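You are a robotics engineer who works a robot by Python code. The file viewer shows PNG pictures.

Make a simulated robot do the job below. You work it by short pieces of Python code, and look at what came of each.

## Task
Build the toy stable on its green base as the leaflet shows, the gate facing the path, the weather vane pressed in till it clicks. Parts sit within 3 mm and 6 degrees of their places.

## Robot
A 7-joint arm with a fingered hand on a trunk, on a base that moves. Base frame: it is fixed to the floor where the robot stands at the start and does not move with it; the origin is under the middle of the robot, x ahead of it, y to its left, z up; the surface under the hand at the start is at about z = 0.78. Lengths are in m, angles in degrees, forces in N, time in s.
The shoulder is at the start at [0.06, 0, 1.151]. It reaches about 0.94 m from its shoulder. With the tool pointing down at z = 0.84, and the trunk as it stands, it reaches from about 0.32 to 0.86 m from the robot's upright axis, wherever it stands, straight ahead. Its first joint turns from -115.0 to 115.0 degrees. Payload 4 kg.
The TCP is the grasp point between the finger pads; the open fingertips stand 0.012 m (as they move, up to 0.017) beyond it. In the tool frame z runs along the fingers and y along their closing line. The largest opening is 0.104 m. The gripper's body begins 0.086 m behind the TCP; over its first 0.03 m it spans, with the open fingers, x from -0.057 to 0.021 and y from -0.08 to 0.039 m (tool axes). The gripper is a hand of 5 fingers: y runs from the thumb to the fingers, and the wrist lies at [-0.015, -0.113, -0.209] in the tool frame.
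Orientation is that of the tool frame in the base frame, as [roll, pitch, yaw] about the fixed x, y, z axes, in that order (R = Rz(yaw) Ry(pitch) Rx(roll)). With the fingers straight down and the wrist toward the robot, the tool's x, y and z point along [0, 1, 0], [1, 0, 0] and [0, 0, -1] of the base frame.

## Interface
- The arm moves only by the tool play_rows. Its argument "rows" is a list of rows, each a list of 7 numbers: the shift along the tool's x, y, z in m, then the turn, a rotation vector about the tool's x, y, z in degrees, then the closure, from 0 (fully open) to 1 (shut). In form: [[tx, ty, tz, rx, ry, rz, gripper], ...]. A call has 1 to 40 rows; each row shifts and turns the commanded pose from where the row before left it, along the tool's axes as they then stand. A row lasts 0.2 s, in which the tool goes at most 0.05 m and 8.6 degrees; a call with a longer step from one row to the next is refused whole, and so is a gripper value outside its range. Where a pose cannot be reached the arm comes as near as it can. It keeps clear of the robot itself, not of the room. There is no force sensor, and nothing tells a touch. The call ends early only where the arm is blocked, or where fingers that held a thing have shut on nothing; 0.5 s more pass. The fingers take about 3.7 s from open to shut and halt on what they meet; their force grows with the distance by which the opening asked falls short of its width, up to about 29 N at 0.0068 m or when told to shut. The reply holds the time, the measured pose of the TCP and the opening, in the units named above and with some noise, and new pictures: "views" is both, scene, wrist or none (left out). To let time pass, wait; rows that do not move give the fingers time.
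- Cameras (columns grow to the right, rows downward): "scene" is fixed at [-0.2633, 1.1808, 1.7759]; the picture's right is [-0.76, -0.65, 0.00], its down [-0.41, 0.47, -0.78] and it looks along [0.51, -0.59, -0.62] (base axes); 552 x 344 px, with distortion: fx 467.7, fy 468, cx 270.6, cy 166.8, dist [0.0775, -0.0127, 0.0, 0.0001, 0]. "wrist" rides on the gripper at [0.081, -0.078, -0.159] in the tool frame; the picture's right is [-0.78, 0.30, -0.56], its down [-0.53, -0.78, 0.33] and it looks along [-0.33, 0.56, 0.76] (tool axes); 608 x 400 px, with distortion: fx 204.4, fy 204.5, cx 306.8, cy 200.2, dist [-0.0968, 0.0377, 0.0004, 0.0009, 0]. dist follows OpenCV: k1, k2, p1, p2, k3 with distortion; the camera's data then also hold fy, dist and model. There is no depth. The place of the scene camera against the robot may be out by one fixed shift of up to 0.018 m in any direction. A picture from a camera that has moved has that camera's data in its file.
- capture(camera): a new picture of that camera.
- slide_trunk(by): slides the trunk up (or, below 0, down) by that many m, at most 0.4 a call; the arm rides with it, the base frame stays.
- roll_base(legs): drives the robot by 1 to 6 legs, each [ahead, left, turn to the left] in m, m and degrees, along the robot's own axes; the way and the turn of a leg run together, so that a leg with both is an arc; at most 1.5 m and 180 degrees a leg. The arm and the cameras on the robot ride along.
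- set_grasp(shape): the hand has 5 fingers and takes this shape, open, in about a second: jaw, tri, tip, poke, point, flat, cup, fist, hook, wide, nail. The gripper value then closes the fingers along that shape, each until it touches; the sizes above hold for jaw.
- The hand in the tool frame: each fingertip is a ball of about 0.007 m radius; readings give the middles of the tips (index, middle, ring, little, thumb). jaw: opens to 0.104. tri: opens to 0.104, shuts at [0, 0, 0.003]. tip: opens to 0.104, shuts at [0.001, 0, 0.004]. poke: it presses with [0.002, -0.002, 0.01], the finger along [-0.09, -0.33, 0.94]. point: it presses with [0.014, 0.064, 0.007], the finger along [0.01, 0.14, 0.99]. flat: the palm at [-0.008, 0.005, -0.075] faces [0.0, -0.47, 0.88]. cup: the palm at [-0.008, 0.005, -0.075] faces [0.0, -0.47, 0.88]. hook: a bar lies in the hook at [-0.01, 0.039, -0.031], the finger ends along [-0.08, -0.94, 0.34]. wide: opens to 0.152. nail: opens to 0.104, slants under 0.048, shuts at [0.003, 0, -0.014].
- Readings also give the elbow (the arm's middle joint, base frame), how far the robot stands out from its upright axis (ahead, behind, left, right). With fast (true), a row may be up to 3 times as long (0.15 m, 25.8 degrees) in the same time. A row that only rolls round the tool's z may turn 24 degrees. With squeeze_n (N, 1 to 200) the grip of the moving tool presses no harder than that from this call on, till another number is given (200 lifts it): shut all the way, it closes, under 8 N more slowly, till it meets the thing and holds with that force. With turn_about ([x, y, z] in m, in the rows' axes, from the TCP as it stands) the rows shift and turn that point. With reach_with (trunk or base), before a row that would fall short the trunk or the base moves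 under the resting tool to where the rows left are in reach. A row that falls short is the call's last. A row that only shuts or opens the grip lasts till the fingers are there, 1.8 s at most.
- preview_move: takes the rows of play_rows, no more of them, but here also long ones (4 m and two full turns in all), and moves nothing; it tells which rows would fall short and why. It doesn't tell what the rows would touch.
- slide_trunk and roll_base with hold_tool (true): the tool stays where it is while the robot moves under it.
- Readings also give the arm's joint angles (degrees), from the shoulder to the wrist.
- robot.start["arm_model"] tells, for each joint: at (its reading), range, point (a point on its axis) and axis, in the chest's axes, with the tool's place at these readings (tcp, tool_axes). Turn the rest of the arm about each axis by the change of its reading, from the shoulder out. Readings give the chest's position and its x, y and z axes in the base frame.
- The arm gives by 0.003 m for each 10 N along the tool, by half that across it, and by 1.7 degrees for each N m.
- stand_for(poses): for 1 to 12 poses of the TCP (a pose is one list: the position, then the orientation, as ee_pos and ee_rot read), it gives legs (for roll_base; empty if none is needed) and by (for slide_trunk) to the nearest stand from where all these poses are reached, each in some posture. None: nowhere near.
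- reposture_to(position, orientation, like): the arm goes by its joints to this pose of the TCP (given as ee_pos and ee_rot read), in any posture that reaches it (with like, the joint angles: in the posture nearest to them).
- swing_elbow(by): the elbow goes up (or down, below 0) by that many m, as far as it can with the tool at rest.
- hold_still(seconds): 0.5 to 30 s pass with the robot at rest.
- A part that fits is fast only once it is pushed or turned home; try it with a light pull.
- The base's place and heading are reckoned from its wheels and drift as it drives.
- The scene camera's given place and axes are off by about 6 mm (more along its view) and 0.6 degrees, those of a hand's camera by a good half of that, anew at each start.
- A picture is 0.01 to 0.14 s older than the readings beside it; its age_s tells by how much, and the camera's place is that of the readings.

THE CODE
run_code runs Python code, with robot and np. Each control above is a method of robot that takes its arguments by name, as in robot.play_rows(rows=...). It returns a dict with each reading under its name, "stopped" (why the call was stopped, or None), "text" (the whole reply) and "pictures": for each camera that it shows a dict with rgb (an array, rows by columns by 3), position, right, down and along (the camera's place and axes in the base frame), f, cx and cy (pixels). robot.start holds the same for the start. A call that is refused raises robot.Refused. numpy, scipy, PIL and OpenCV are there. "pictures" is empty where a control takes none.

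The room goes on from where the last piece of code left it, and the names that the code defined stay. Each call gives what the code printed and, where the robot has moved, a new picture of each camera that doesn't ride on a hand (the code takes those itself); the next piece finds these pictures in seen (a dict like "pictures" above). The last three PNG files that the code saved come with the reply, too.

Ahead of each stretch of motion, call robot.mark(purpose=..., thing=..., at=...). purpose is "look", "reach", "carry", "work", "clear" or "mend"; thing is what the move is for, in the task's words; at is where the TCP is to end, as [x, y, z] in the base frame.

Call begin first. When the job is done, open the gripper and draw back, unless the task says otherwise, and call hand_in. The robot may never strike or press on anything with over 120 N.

Request:
begin()

```text
The code runs in /workdir/runs/start0.
time: 0.0
ee_pos: [0.5099, 0.1079, 1.0854]
ee_rot: [-179.9, -0.1, 90.0]
width: 0.1037
shape: jaw
fingertips: [[0.0065, 0.0586, 0.003], [-0.0114, 0.059, 0.0041], [-0.0284, 0.0587, 0.0005], [-0.0432, 0.057, -0.0192], [-0.0006, -0.0594, 0.0022]]
joint angles: [-62.5, 13.9, -51.4, 115.7, 4.5, 19.2, 11.7]
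elbow: [0.0948, 0.0724, 1.4911]
trunk travel left (down, up): [-0.731, 0.259]
robot x, y, heading: [0.0022, 0.0037, -0.1]
stands out: [0.586, 0.276, 0.276, 0.277]
chest position: [0.008, -0.005, 1.1517]
chest axes: [[1.0, 0.0, -0.0062], [0.0, 1.0, 0.0043], [0.0062, -0.0043, 1.0]]
at 0 s; pictures: scene
```

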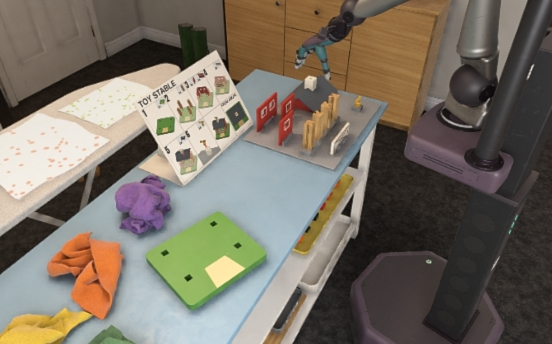

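```python
from PIL import Image
import cv2, json
print({k:(v if k not in('pictures',) else None) for k,v in robot.start.items()})
s=robot.capture(camera='scene')['pictures']['scene']
w=robot.capture(camera='wrist')['pictures']['wrist']
print({k:v for k,v in s.items() if k!='rgb'})
print({k:v for k,v in w.items() if k!='rgb'})
Image.fromarray(s['rgb']).resize((552*3,344*3),Image.LANCZOS).save('s.png')
Image.fromarray(w['rgb']).resize((608*3,400*3),Image.LANCZOS).save('w.png')
```

```text
{'stopped': None, 'text': 'time: 0.0\nee_pos: [0.5099, 0.1079, 1.0854]\nee_rot: [-179.9, -0.1, 90.0]\nwidth: 0.1037\nshape: jaw\nfingertips: [[0.0065, 0.0586, 0.003], [-0.0114, 0.059, 0.0041], [-0.0284, 0.0587, 0.0005], [-0.0432, 0.057, -0.0192], [-0.0006, -0.0594, 0.0022]]\njoint angles: [-62.5, 13.9, -51.4, 115.7, 4.5, 19.2, 11.7]\nelbow: [0.0948, 0.0724, 1.4911]\ntrunk travel left (down, up): [-0.731, 0.259]\nrobot x, y, heading: [0.0022, 0.0037, -0.1]\nstands out: [0.586, 0.276, 0.276, 0.277]\nchest position: [0.008, -0.005, 1.1517]\nchest axes: [[1.0, 0.0, -0.0062], [0.0, 1.0, 0.0043], [0.0062, -0.0043, 1.0]]', 'time': 0.0, 'ee_pos': [0.5099, 0.1079, 1.0854], 'ee_rot': [-179.9, -0.1, 90.0], 'width': 0.1037, 'shape': 'jaw', 'fingertips': [[0.0065, 0.0586, 0.003], [-0.0114, 0.059, 0.0041], [-0.0284, 0.0587, 0.0005], [-0.0432, 0.057, -0.0192], [-0.0006, -0.0594, 0.0022]], 'joint angles': [-62.5, 13.9, -51.4, 115.7, 4.5, 19.2, 11.7], 'elbow': [0.0948, 0.0724, 1.4911], 'trunk travel left (down, up)': [-0.731, 0.259], 'robot x, y, heading': [0.0022, 0.0037, -0.1], 'stands out': [0.586, 0.276, 0.276, 0.277], 'chest position': [0.008, -0.005, 1.1517], 'chest axes': [[1.0, 0.0, -0.0062], [0.0, 1.0, 0.0043], [0.0062, -0.0043, 1.0]], 'pictures': None, 'arm_model': {'at': [-62.49, 13.92, -51.44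, 115.73, 4.49, 19.2, 11.65], 'range': [[-112.0, 112.0], [-18.0, 155.0], [-147.0, 147.0], [2.0, 152.0], [-164.0, 164.0], [-115.0, 115.0], [-172.0, 172.0]], 'point': [[0.0534, 0.0045, -0.1003], [0.0528, 0.0049, -0.0003], [0.0638, 0.0277, 0.1016], [0.0896, 0.081, 0.3393], [0.1827, 0.0881, 0.2776], [0.3807, 0.1031, 0.1463], [0.4235, 0.1027, 0.0909]], 'axis': [[0.0062, -0.0043, -1.0], [-0.8869, 0.462, -0.0075], [0.105, 0.2174, 0.9704], [-0.201, 0.9603, -0.1934], [0.8318, 0.063, -0.5515], [-0.1599, 0.9786, -0.1293], [0.6108, -0.0049, -0.7918]], 'slides': [False, False, False, False, False, False, False], 'tcp': [0.4965, 0.1168, -0.0617], 'tool_axes': [[0.0001, 1.0, -0.0061], [0.9999, 0.0, 0.0112], [0.0112, -0.0061, -0.9999]]}}
{'position': array([-0.2633,  1.1808,  1.7759]), 'right': array([-0.756 , -0.6546,  0.    ]), 'down': array([-0.4067,  0.4697, -0.7836]), 'along': array([ 0.5129, -0.5924, -0.6213]), 'f': 467.7, 'cx': 270.6, 'cy': 166.8, 'fy': 468.0, 'dist': array([ 0.0775, -0.0127,  0.    ,  0.0001,  0.    ]), 'model': 'radial', 'age_s': 0.036}
{'position': array([0.432 , 0.1875, 1.2445]), 'right': array([ 0.2961, -0.778 ,  0.5542]), 'down': array([-0.7777, -0.5332, -0.3329]), 'along': array([ 0.5544, -0.3325, -0.7629]), 'f': 204.4, 'cx': 306.8, 'cy': 200.2, 'fy': 204.5, 'dist': array([-0.0968,  0.0377,  0.0004,  0.0009,  0.    ]), 'model': 'radial', 'age_s': 0.022}
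at 0 s; pictures: s.png, w.png
```

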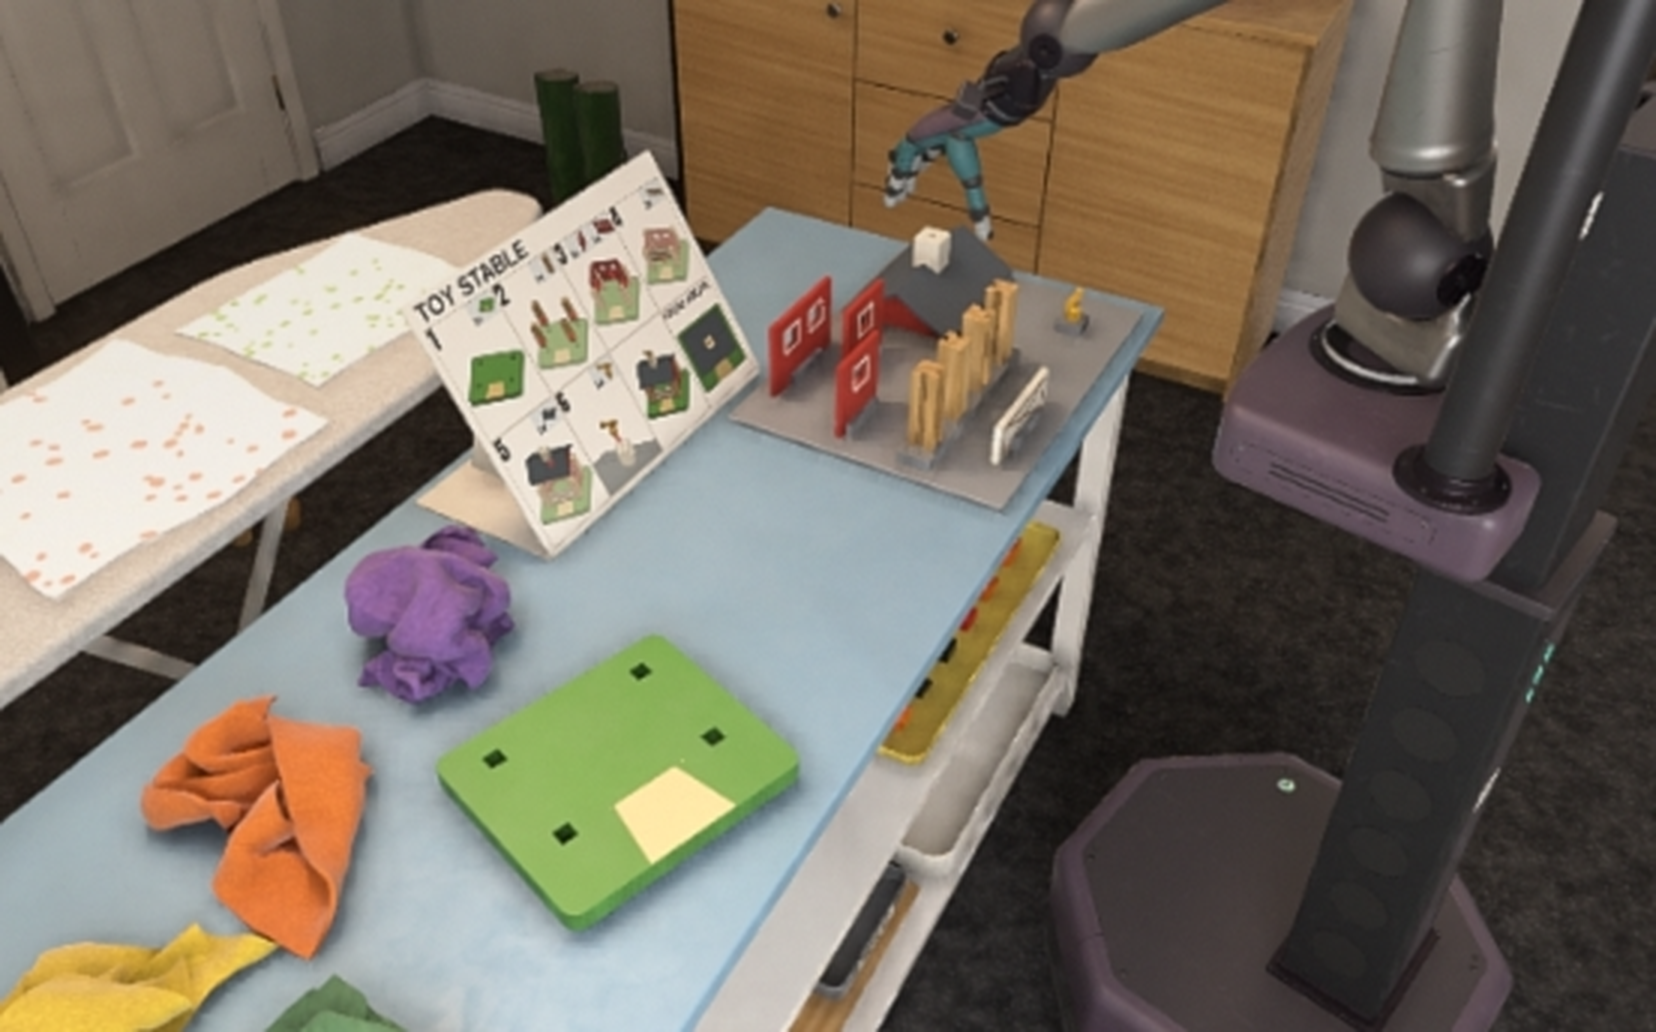

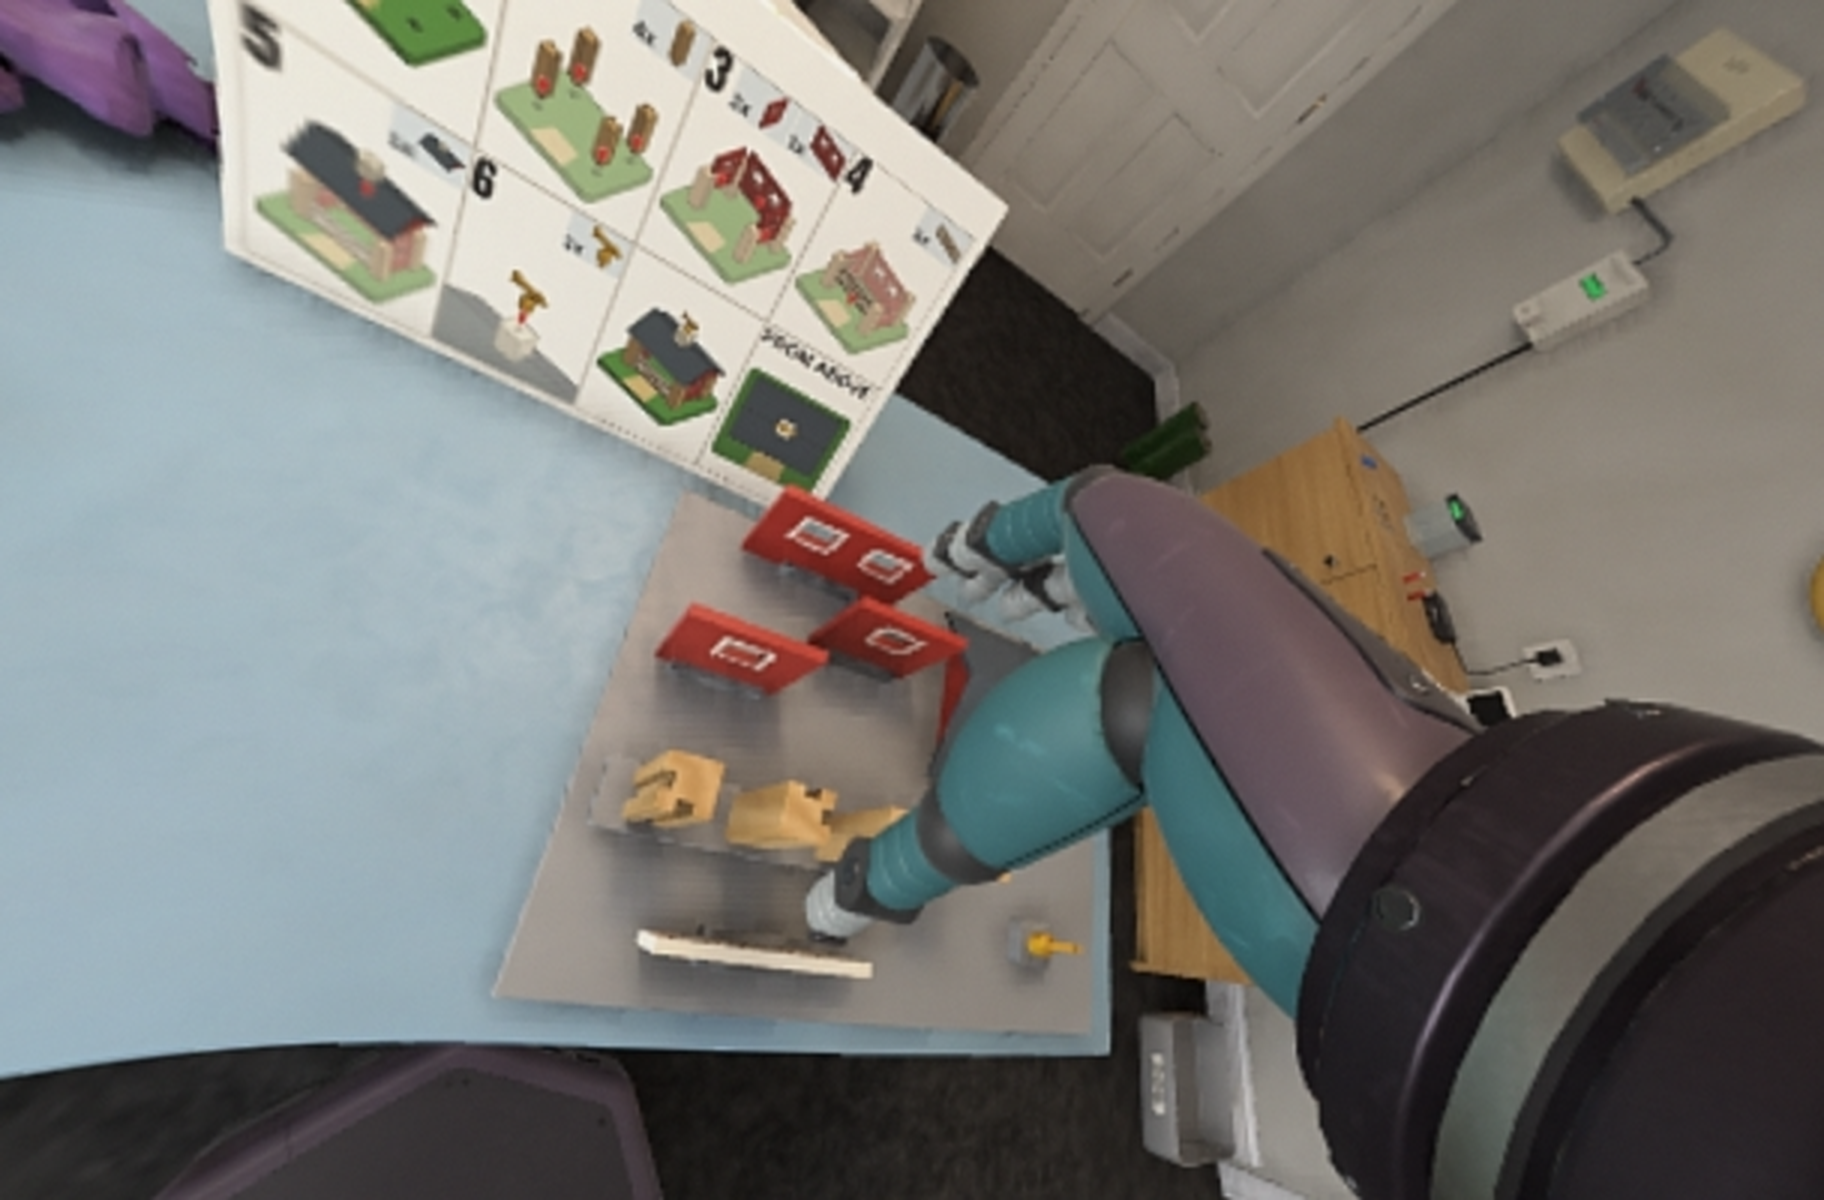

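```python
from PIL import ImageDraw
from scipy.spatial.transform import Rotation as Rot
def grab(cam,n=6):
    ps=[robot.capture(camera=cam) for _ in range(n)]
    pics=[p['pictures'][cam] for p in ps]
    d=dict(pics[-1])
    d['rgb']=np.mean([p['rgb'].astype(float) for p in pics],0)
    for k in('position','right','down','along'):
        d[k]=np.mean([p[k] for p in pics],0)
    d['raw']=[p['rgb'] for p in pics]
    if 'ee_pos' in ps[-1]:
        d['ee_pos']=np.mean([p['ee_pos'] for p in ps],0); d['ee_rot']=ps[-1]['ee_rot']
    return d
def Kmat(c): return np.array([[c['f'],0,c['cx']],[0,c['fy'],c['cy']],[0,0,1.]])
def Rcam(c):
    M=np.array([c['right'],c['down'],c['along']]); u,_,vt=np.linalg.svd(M); return u@vt
def proj(c,P):
    P=np.atleast_2d(np.array(P,float)); Q=(P-c['position'])@Rcam(c).T
    uv,_=cv2.projectPoints(Q,np.zeros(3),np.zeros(3),Kmat(c),np.array(c['dist'],float)); return uv[:,0]
def ray(c,uv):
    uv=np.atleast_2d(np.array(uv,float))
    n=cv2.undistortPointsIter(uv[:,None],Kmat(c),np.array(c['dist'],float),None,None,(3,100,1e-9))[:,0]
    d=np.c_[n,np.ones(len(n))]@Rcam(c); return d/np.linalg.norm(d,axis=1)[:,None]
def onz(c,uv,z):
    d=ray(c,uv); return c['position']+d*((z-c['position'][2])/d[:,2])[:,None]
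def tri(obs):
    A=np.zeros((3,3));b=np.zeros(3)
    for c,uv in obs:
        d=ray(c,uv)[0];M=np.eye(3)-np.outer(d,d);A+=M;b+=M@c['position']
    P=np.linalg.solve(A,b)
    return P,[np.round(proj(c,P)[0]-uv,1) for c,uv in obs]
def crop(c,box,sc,name,grid=10,pts=None,lines=None,gamma=1.0):
    x0,y0,x1,y1=box
    a=np.clip(c['rgb'][y0:y1,x0:x1].astype(np.float32),0,255)
    a=cv2.resize(a,None,fx=sc,fy=sc,interpolation=cv2.INTER_CUBIC)
    a=255*(np.clip(a,0,255)/255)**gamma
    im=Image.fromarray(a.astype(np.uint8));d=ImageDraw.Draw(im)
    f=lambda u,v:((u-x0+.5)*sc,(v-y0+.5)*sc)
    if grid:
        for u in range((x0//grid+1)*grid,x1,grid):
            X=f(u,0)[0];d.line([X,0,X,8],fill=(0,0,255));d.text((X+2,8),str(u),fill=(0,0,255))
            for v in range((y0//grid+1)*grid,y1,grid):
                X,Y=f(u,v);d.ellipse([X-1,Y-1,X+1,Y+1],fill=(0,0,255))
        for v in range((y0//grid+1)*grid,y1,grid):
            Y=f(0,v)[1];d.line([0,Y,8,Y],fill=(0,0,255));d.text((10,Y-5),str(v),fill=(0,0,255))
    if lines is not None:
        for l in lines:
            d.line([f(*p) for p in l],fill=(255,0,255),width=1)
    if pts is not None:
        for p in pts:
            X,Y=f(*p);d.line([X-4,Y,X+4,Y],fill=(255,0,255));d.line([X,Y-4,X,Y+4],fill=(255,0,255))
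    im.save(name);return im
S0=grab('scene',12);W0=grab('wrist',12)
print(robot.capture(camera='wrist').keys())
print([np.std(np.array(x['raw']).astype(float),0).mean() for x in (S0,W0)])
crop(S0,(235,60,395,180),10,'a.png')
crop(W0,(60,0,345,175),6,'b.png',grid=0)
crop(W0,(160,150,380,350),7,'c.png')
```

```text
dict_keys(['stopped', 'text', 'taken', 'pictures'])
[np.float64(0.7161906757601509), np.float64(5.964607598541979)]
at 0 s; pictures: a.png, b.png, c.png
```

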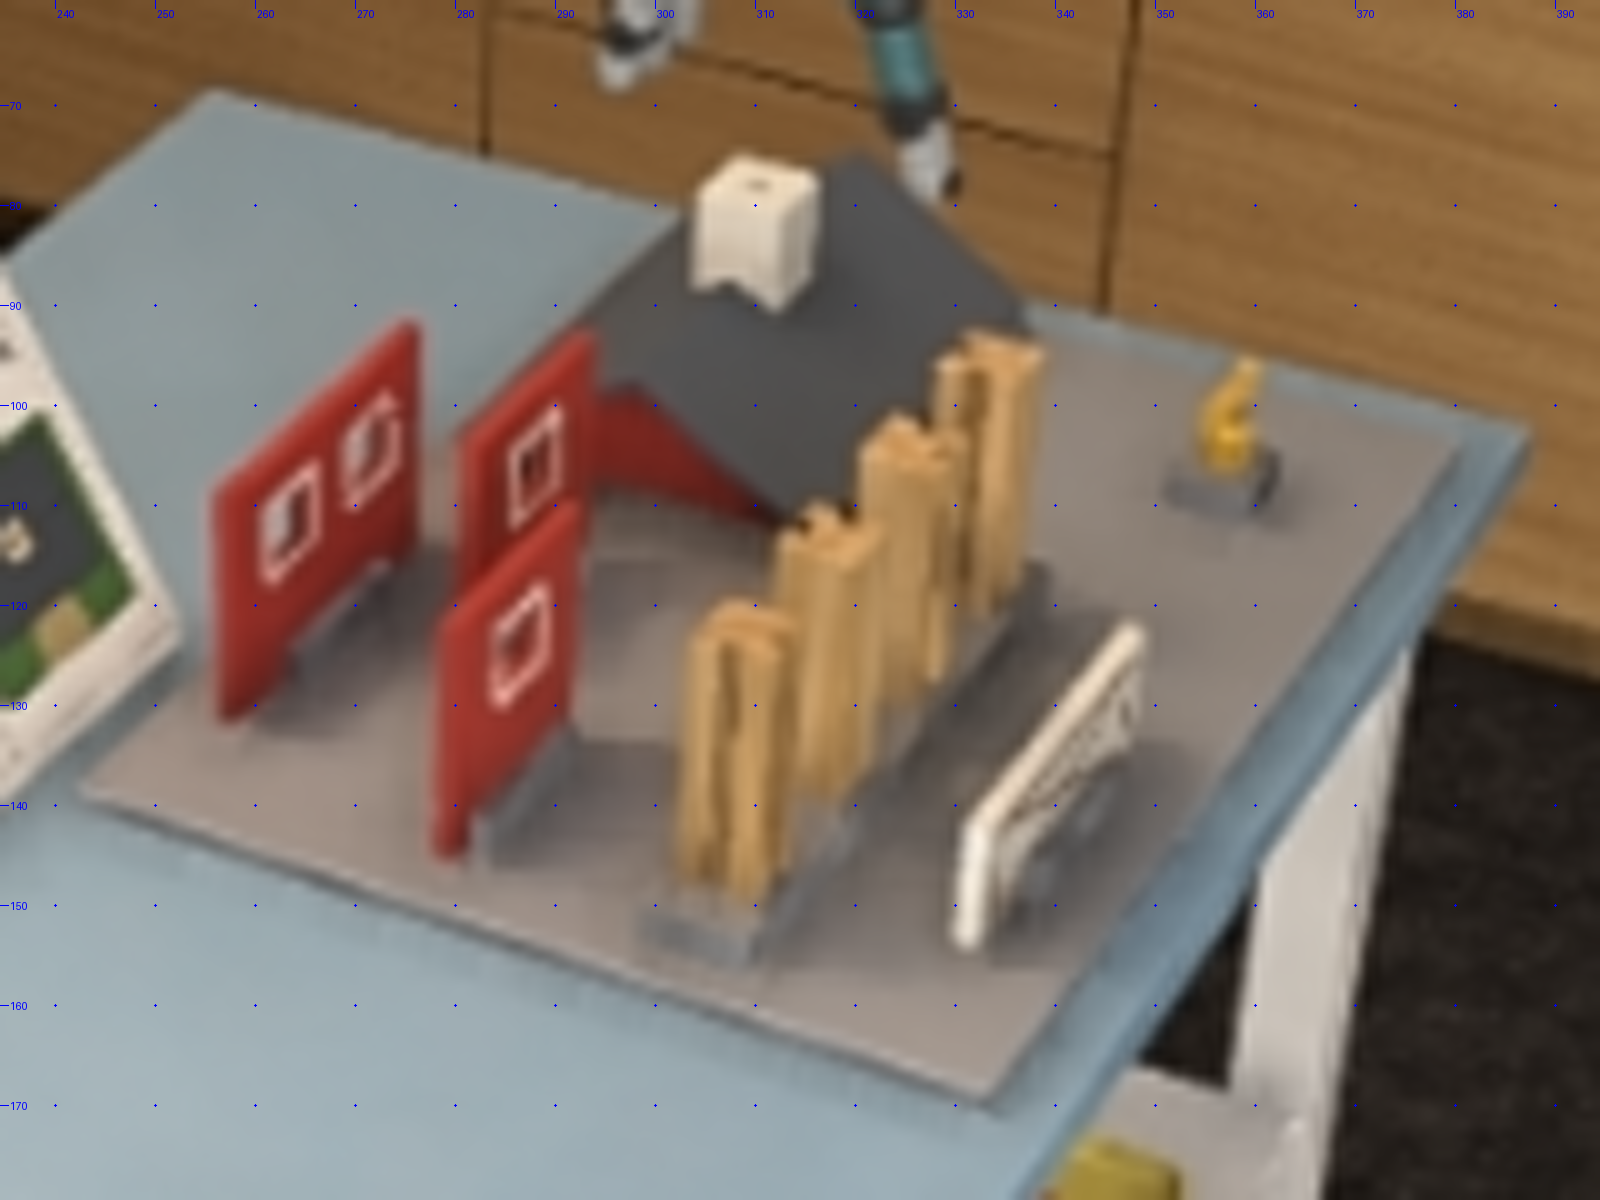

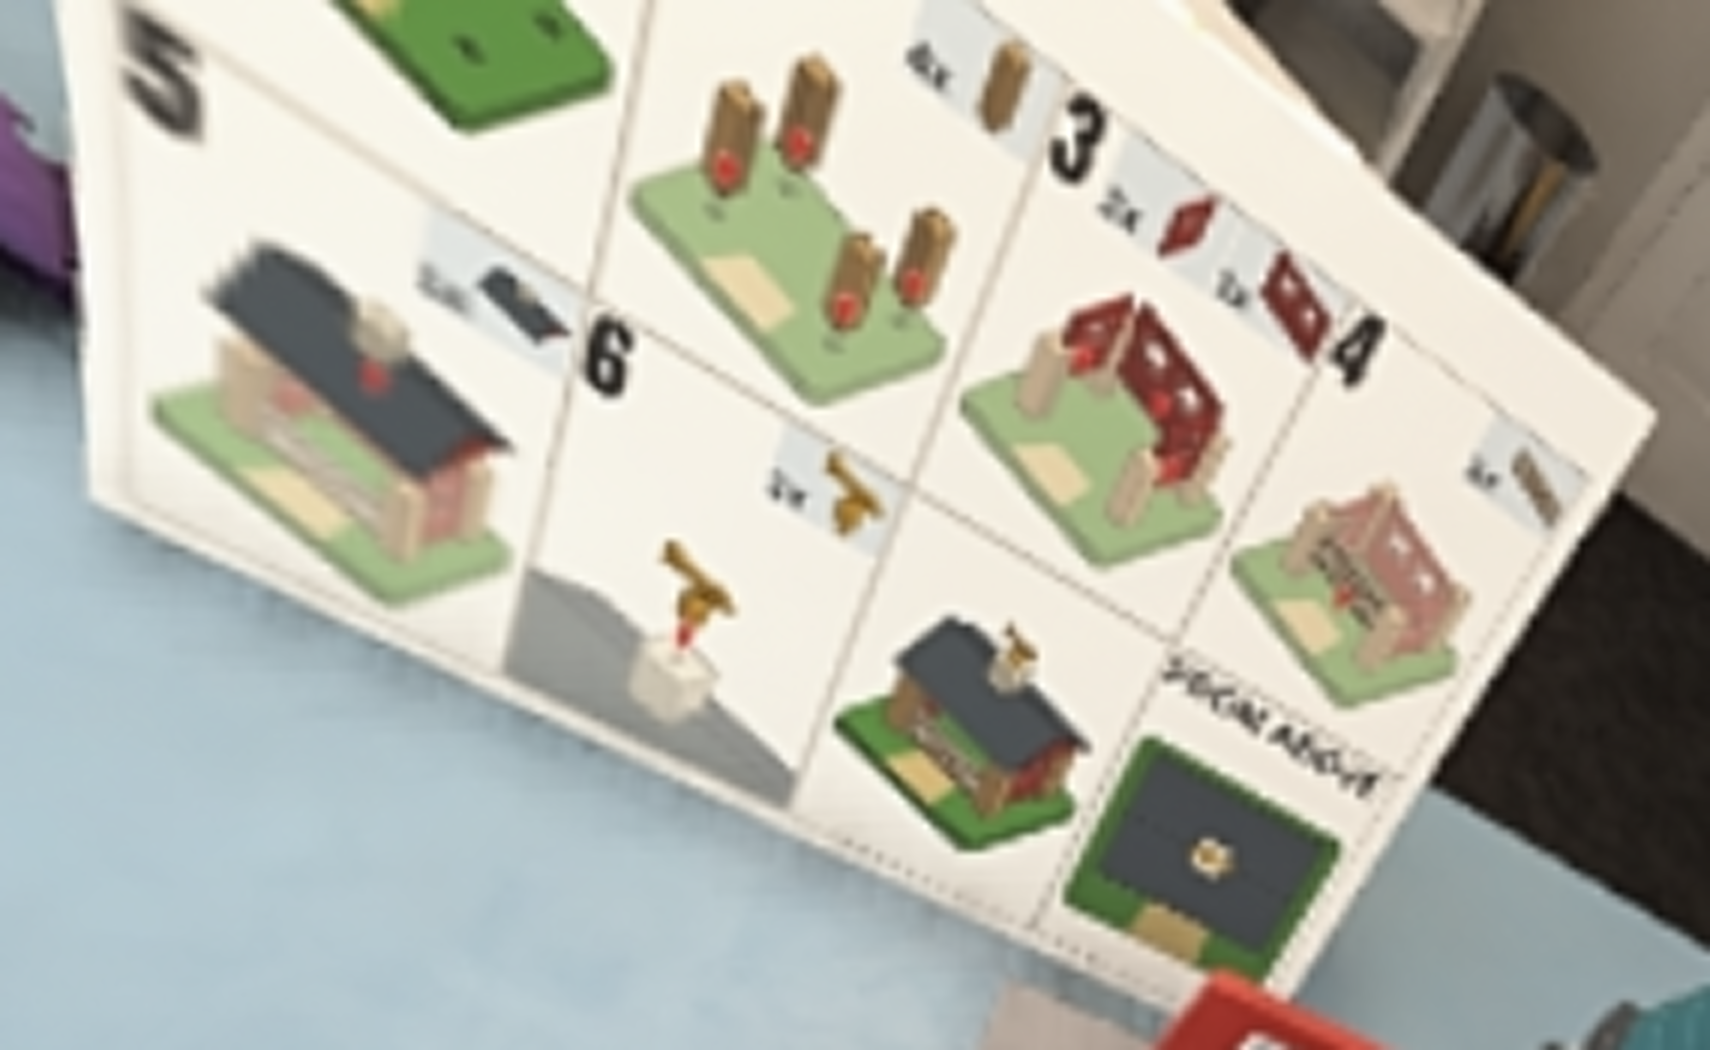

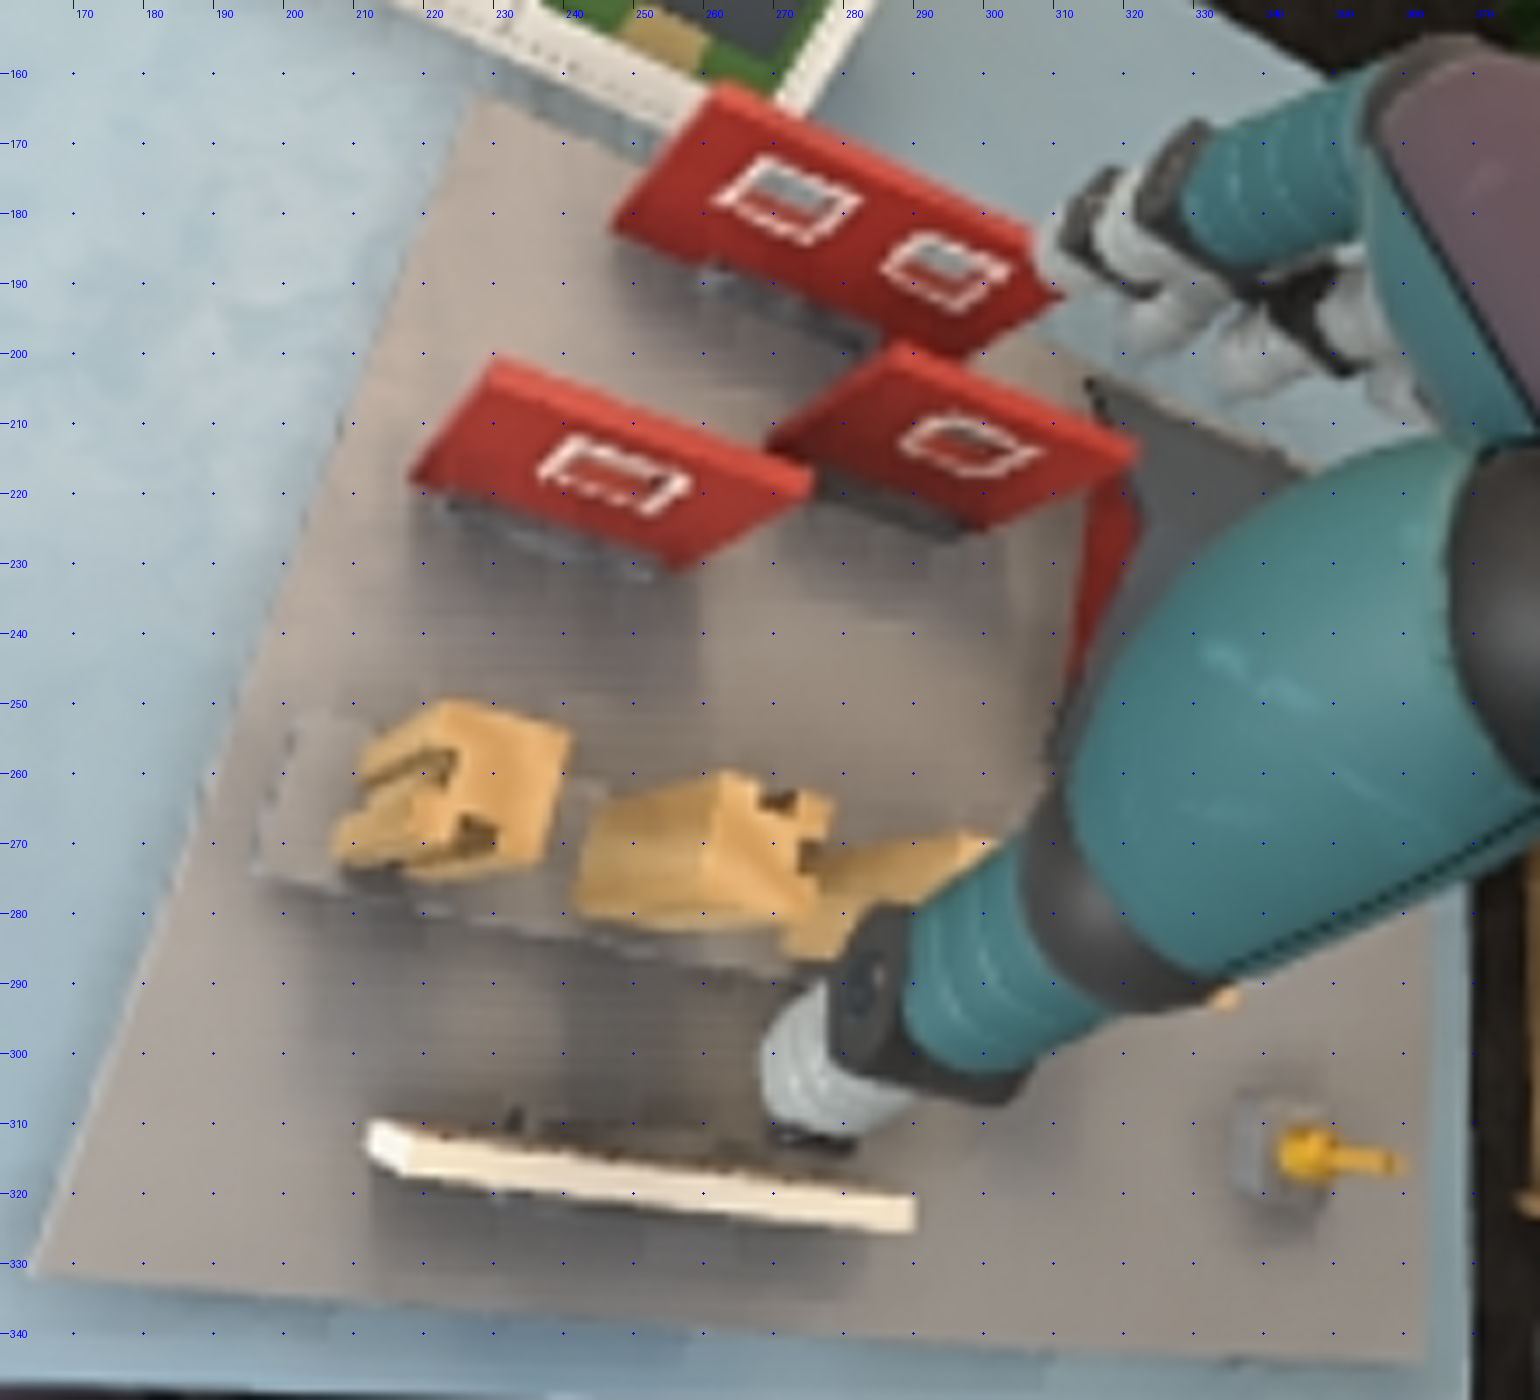

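```python
print([np.round(r.mean(),1) for r in W0['raw']])
print(robot.capture(camera='wrist')['text'])
pairs={'tray_near_left':((333.3,169.3),(163.5,331.5)),'tray_far_left':((242.3,138.5),(227.3,162.5)),'tray_near_right':((381,103.5),(363,344)),
'sidewallA topL':((279.3,122),(230,201.5)),'sidewallA topR':((291.5,110.3),(275.5,218.5)),
'sidewallB topL':((281,103.3),(287.5,199.5)),'sidewallB topR':((293.3,92.7),(322,214)),
'back topL':((256.7,108.7),(262,162.5)),
'gate topL':((331.7,142),(217,314.3)),'gate topR':((347.7,122.3),(290,323)),
'post1 top':((308.7,121.7),(229.5,261)),'post2 top':((317.5,112.7),(269.5,270.7)),
'vane':((357,104),(346,314.5))}
for k,(a,b) in pairs.items():
    P,e=tri([(S0,a),(W0,b)]);print(k,P.round(4),e)
crop(S0,(135,200,280,320),10,'a.png')
crop(S0,(125,40,265,195),9,'b.png',grid=0)
```

```text
[np.float64(129.7), np.float64(130.9), np.float64(117.1), np.float64(126.6), np.float64(129.4), np.float64(138.2), np.float64(122.4), np.float64(129.2), np.float64(121.0), np.float64(133.1), np.float64(135.3), np.float64(133.3)]
taken
tray_near_left [0.3673 0.1488 0.8189] [array([-1.8,  0.2]), array([0.4, 4.1])]
tray_far_left [0.697  0.2223 0.829 ] [array([0.3, 0.2]), array([ 0.2, -0.6])]
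tray_near_right [ 0.4619 -0.3068  0.8157] [array([-2.2,  1.9]), array([3.7, 3.3])]
sidewallA topL [0.5716 0.1743 0.9293] [array([-0.4, -0.2]), array([-0.1,  0.8])]
sidewallA topR [0.5862 0.0937 0.9314] [array([-0.6, -0.3]), array([-0.1,  1.4])]
sidewallB topL [0.6316 0.0911 0.9386] [array([0.2, 0.1]), array([ 0.1, -0.4])]
sidewallB topR [0.6399 0.0165 0.9466] [array([-0.4, -0.2]), array([-0.1,  0.9])]
back topL [0.6767 0.1647 0.931 ] [array([0.6, 0.6]), array([ 0.5, -1.5])]
gate topL [0.4166 0.0966 0.8768] [array([-1.9,  0.2]), array([0.9, 4.3])]
gate topR [ 0.4437 -0.0363  0.875 ] [array([-2.3,  0.7]), array([2.1, 4.3])]
post1 top [0.4855 0.1321 0.946 ] [array([-1. , -0.1]), array([0.2, 2.5])]
post2 top [0.4973 0.0708 0.9461] [array([-1.5, -0. ]), array([0.6, 3.3])]
vane [ 0.5036 -0.1914  0.8527] [array([-2.4,  1.3]), array([2.9, 3.7])]
at 0 s; pictures: a.png, b.png
```

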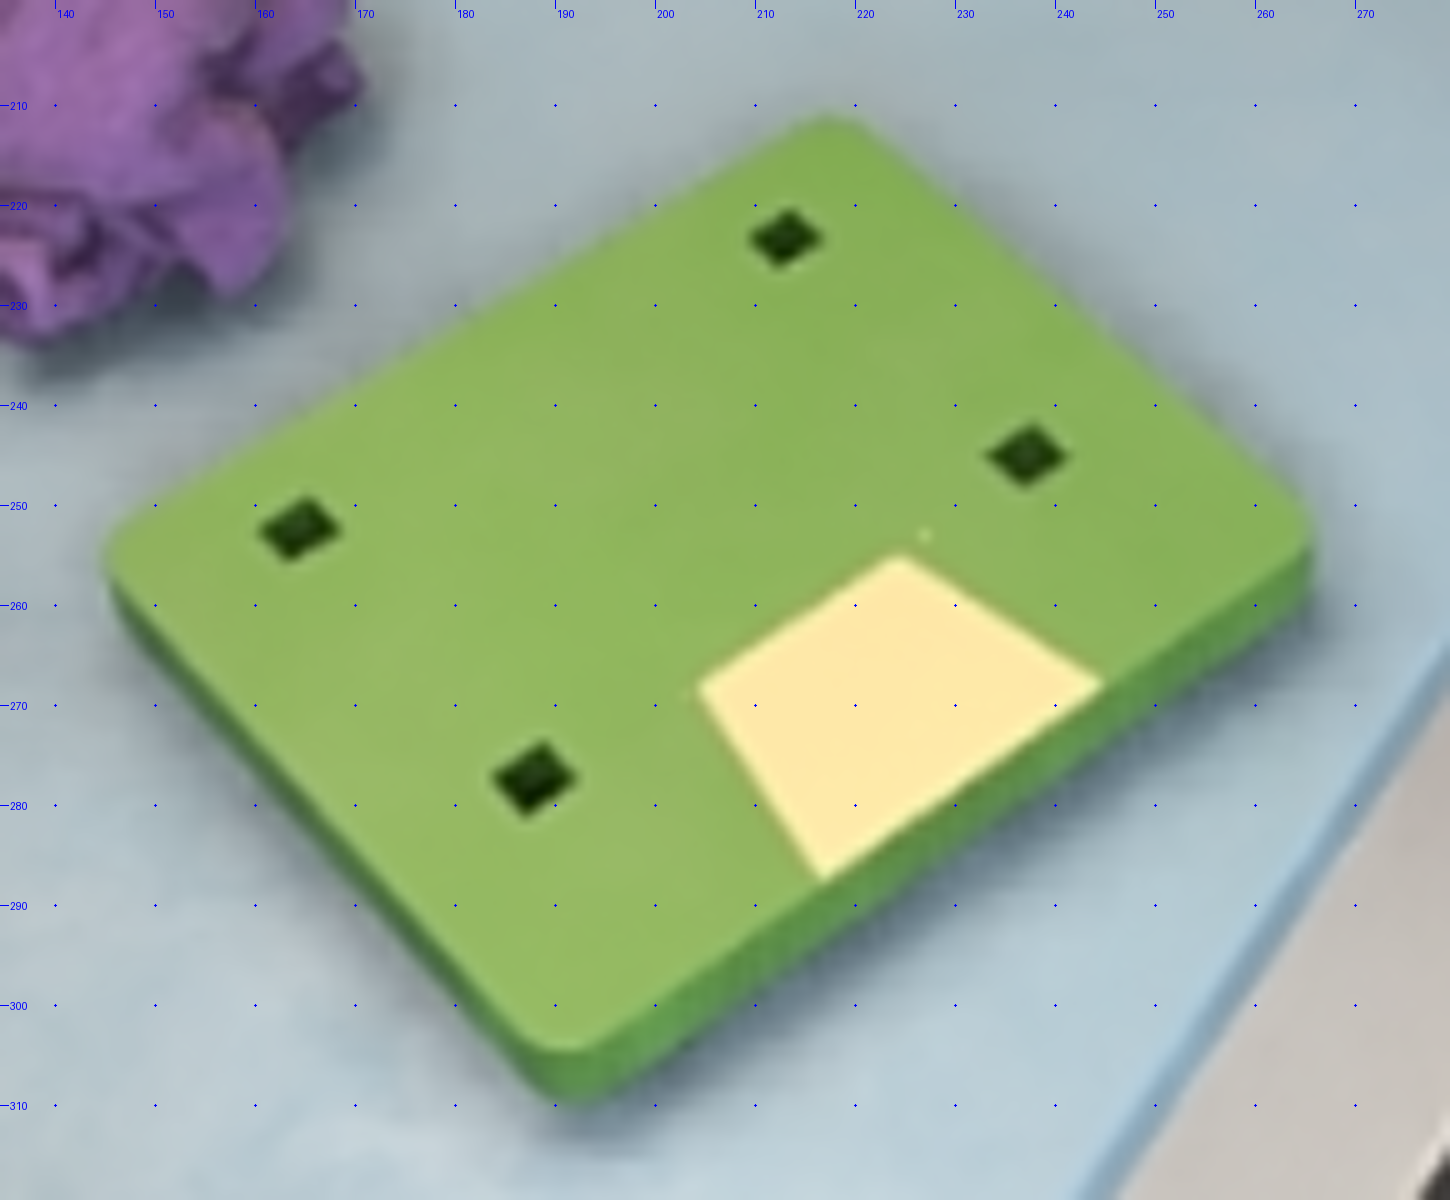

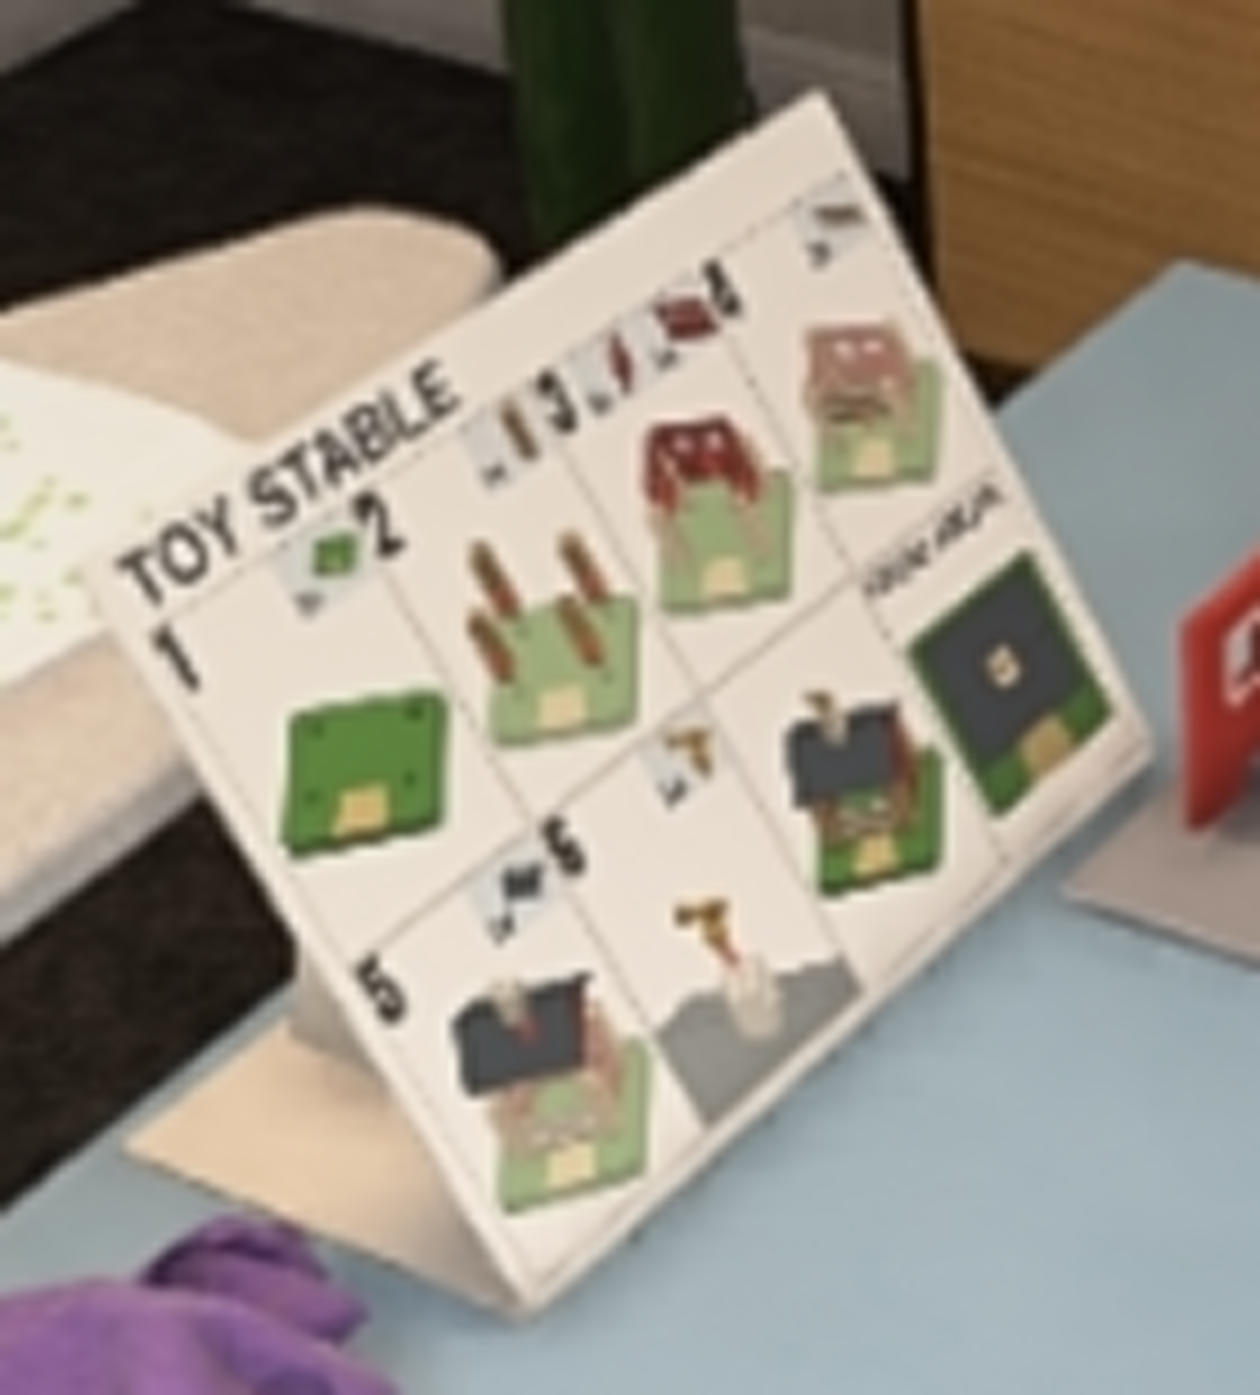

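```python
np.set_printoptions(precision=4,suppress=True,linewidth=160)
for k in ['tray_near_left','tray_far_left','tray_near_right']:
    a,b=pairs[k];print(k,onz(S0,a,0.783),onz(W0,b,0.783))
holesS={'BL':(164.4,252.4),'BR':(213,223.3),'FR':(237.2,245),'FL':(187.9,277.3)}
H={k:onz(S0,v,0.80)[0] for k,v in holesS.items()};print(H)
for a,b in(('BL','BR'),('FL','FR'),('FL','BL'),('FR','BR')):
    d=H[b]-H[a];print(a,b,np.linalg.norm(d),np.degrees(np.arctan2(d[1],d[0])))
def ortho(c,z,xr,yr,res=0.0005,name=None,grid=0.02,pts=None,lines=None,gamma=1.0):
    xs=np.arange(xr[1],xr[0],-res);ys=np.arange(yr[1],yr[0],-res)
    X,Y=np.meshgrid(xs,ys,indexing='ij');P=np.c_[X.ravel(),Y.ravel(),np.full(X.size,z)]
    uv=fproj(c,P).astype(np.float32)
    a=cv2.remap(c['rgb'].astype(np.float32),uv[:,0].reshape(X.shape),uv[:,1].reshape(X.shape),cv2.INTER_CUBIC)
    a=255*(np.clip(a,0,255)/255)**gamma
    im=Image.fromarray(a.astype(np.uint8));d=ImageDraw.Draw(im)
    f=lambda x,y:((yr[1]-y)/res,(xr[1]-x)/res)
    if grid:
        gx=np.arange(np.ceil(xr[0]/grid)*grid,xr[1],grid);gy=np.arange(np.ceil(yr[0]/grid)*grid,yr[1],grid)
        for x in gx:
            d.text((2,f(x,0)[1]-5),'%.3f'%x,fill=(0,0,255))
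            for y in gy:
                u,v=f(x,y);d.ellipse([u-1,v-1,u+1,v+1],fill=(0,0,255))
        for y in gy:d.text((f(0,y)[0]-12,2),'%.3f'%y,fill=(0,0,255))
    if lines is not None:
        for l in lines:d.line([f(p[0],p[1]) for p in l],fill=(255,0,255))
    if pts is not None:
        for p in pts:
            u,v=f(p[0],p[1]);d.line([u-4,v,u+4,v],fill=(255,0,255));d.line([u,v-4,u,v+4],fill=(255,0,255))
    if name:im.save(name)
    return im
def fproj(c,P):
    Q=(np.atleast_2d(P)-c['position'])@Rcam(c).T
    zz=np.maximum(Q[:,2],1e-4)
    x=Q[:,0]/zz;y=Q[:,1]/zz;r2=x*x+y*y;k1,k2,p1,p2,k3=c['dist']
    g=1+k1*r2+k2*r2*r2
    return np.c_[c['f']*(x*g+2*p1*x*y+p2*(r2+2*x*x))+c['cx'],c['fy']*(y*g+p1*(r2+2*y*y)+2*p2*x*y)+c['cy']]
ortho(S0,0.78,(0.25,1.0),(-0.45,0.9),0.001,'a.png',0.05)
ortho(W0,0.783,(0.3,0.85),(-0.4,0.35),0.0005,'b.png',0.05)
ortho(W0,0.90,(0.38,0.75),(-0.1,0.25),0.0003,'c.png',0.02)
```

```text
tray_near_left [[0.3868 0.1053 0.783 ]] [[0.367  0.1496 0.783 ]]
tray_far_left [[0.7456 0.1754 0.783 ]] [[0.7245 0.2256 0.783 ]]
tray_near_right [[ 0.4876 -0.3766  0.783 ]] [[ 0.4686 -0.3281  0.783 ]]
{'BL': array([0.5156, 0.7216, 0.8   ]), 'BR': array([0.496 , 0.5599, 0.8   ]), 'FR': array([0.3843, 0.5741, 0.8   ]), 'FL': array([0.4038, 0.7357, 0.8   ])}
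BL BR 0.16298142797044654 -96.9299197744729
FL FR 0.16279720223823252 -96.85622593174219
FL BL 0.11275239882827166 -7.158959980156936
FR BR 0.11254390011982339 -7.253242755326671
at 0 s; pictures: a.png, b.png, c.png
```

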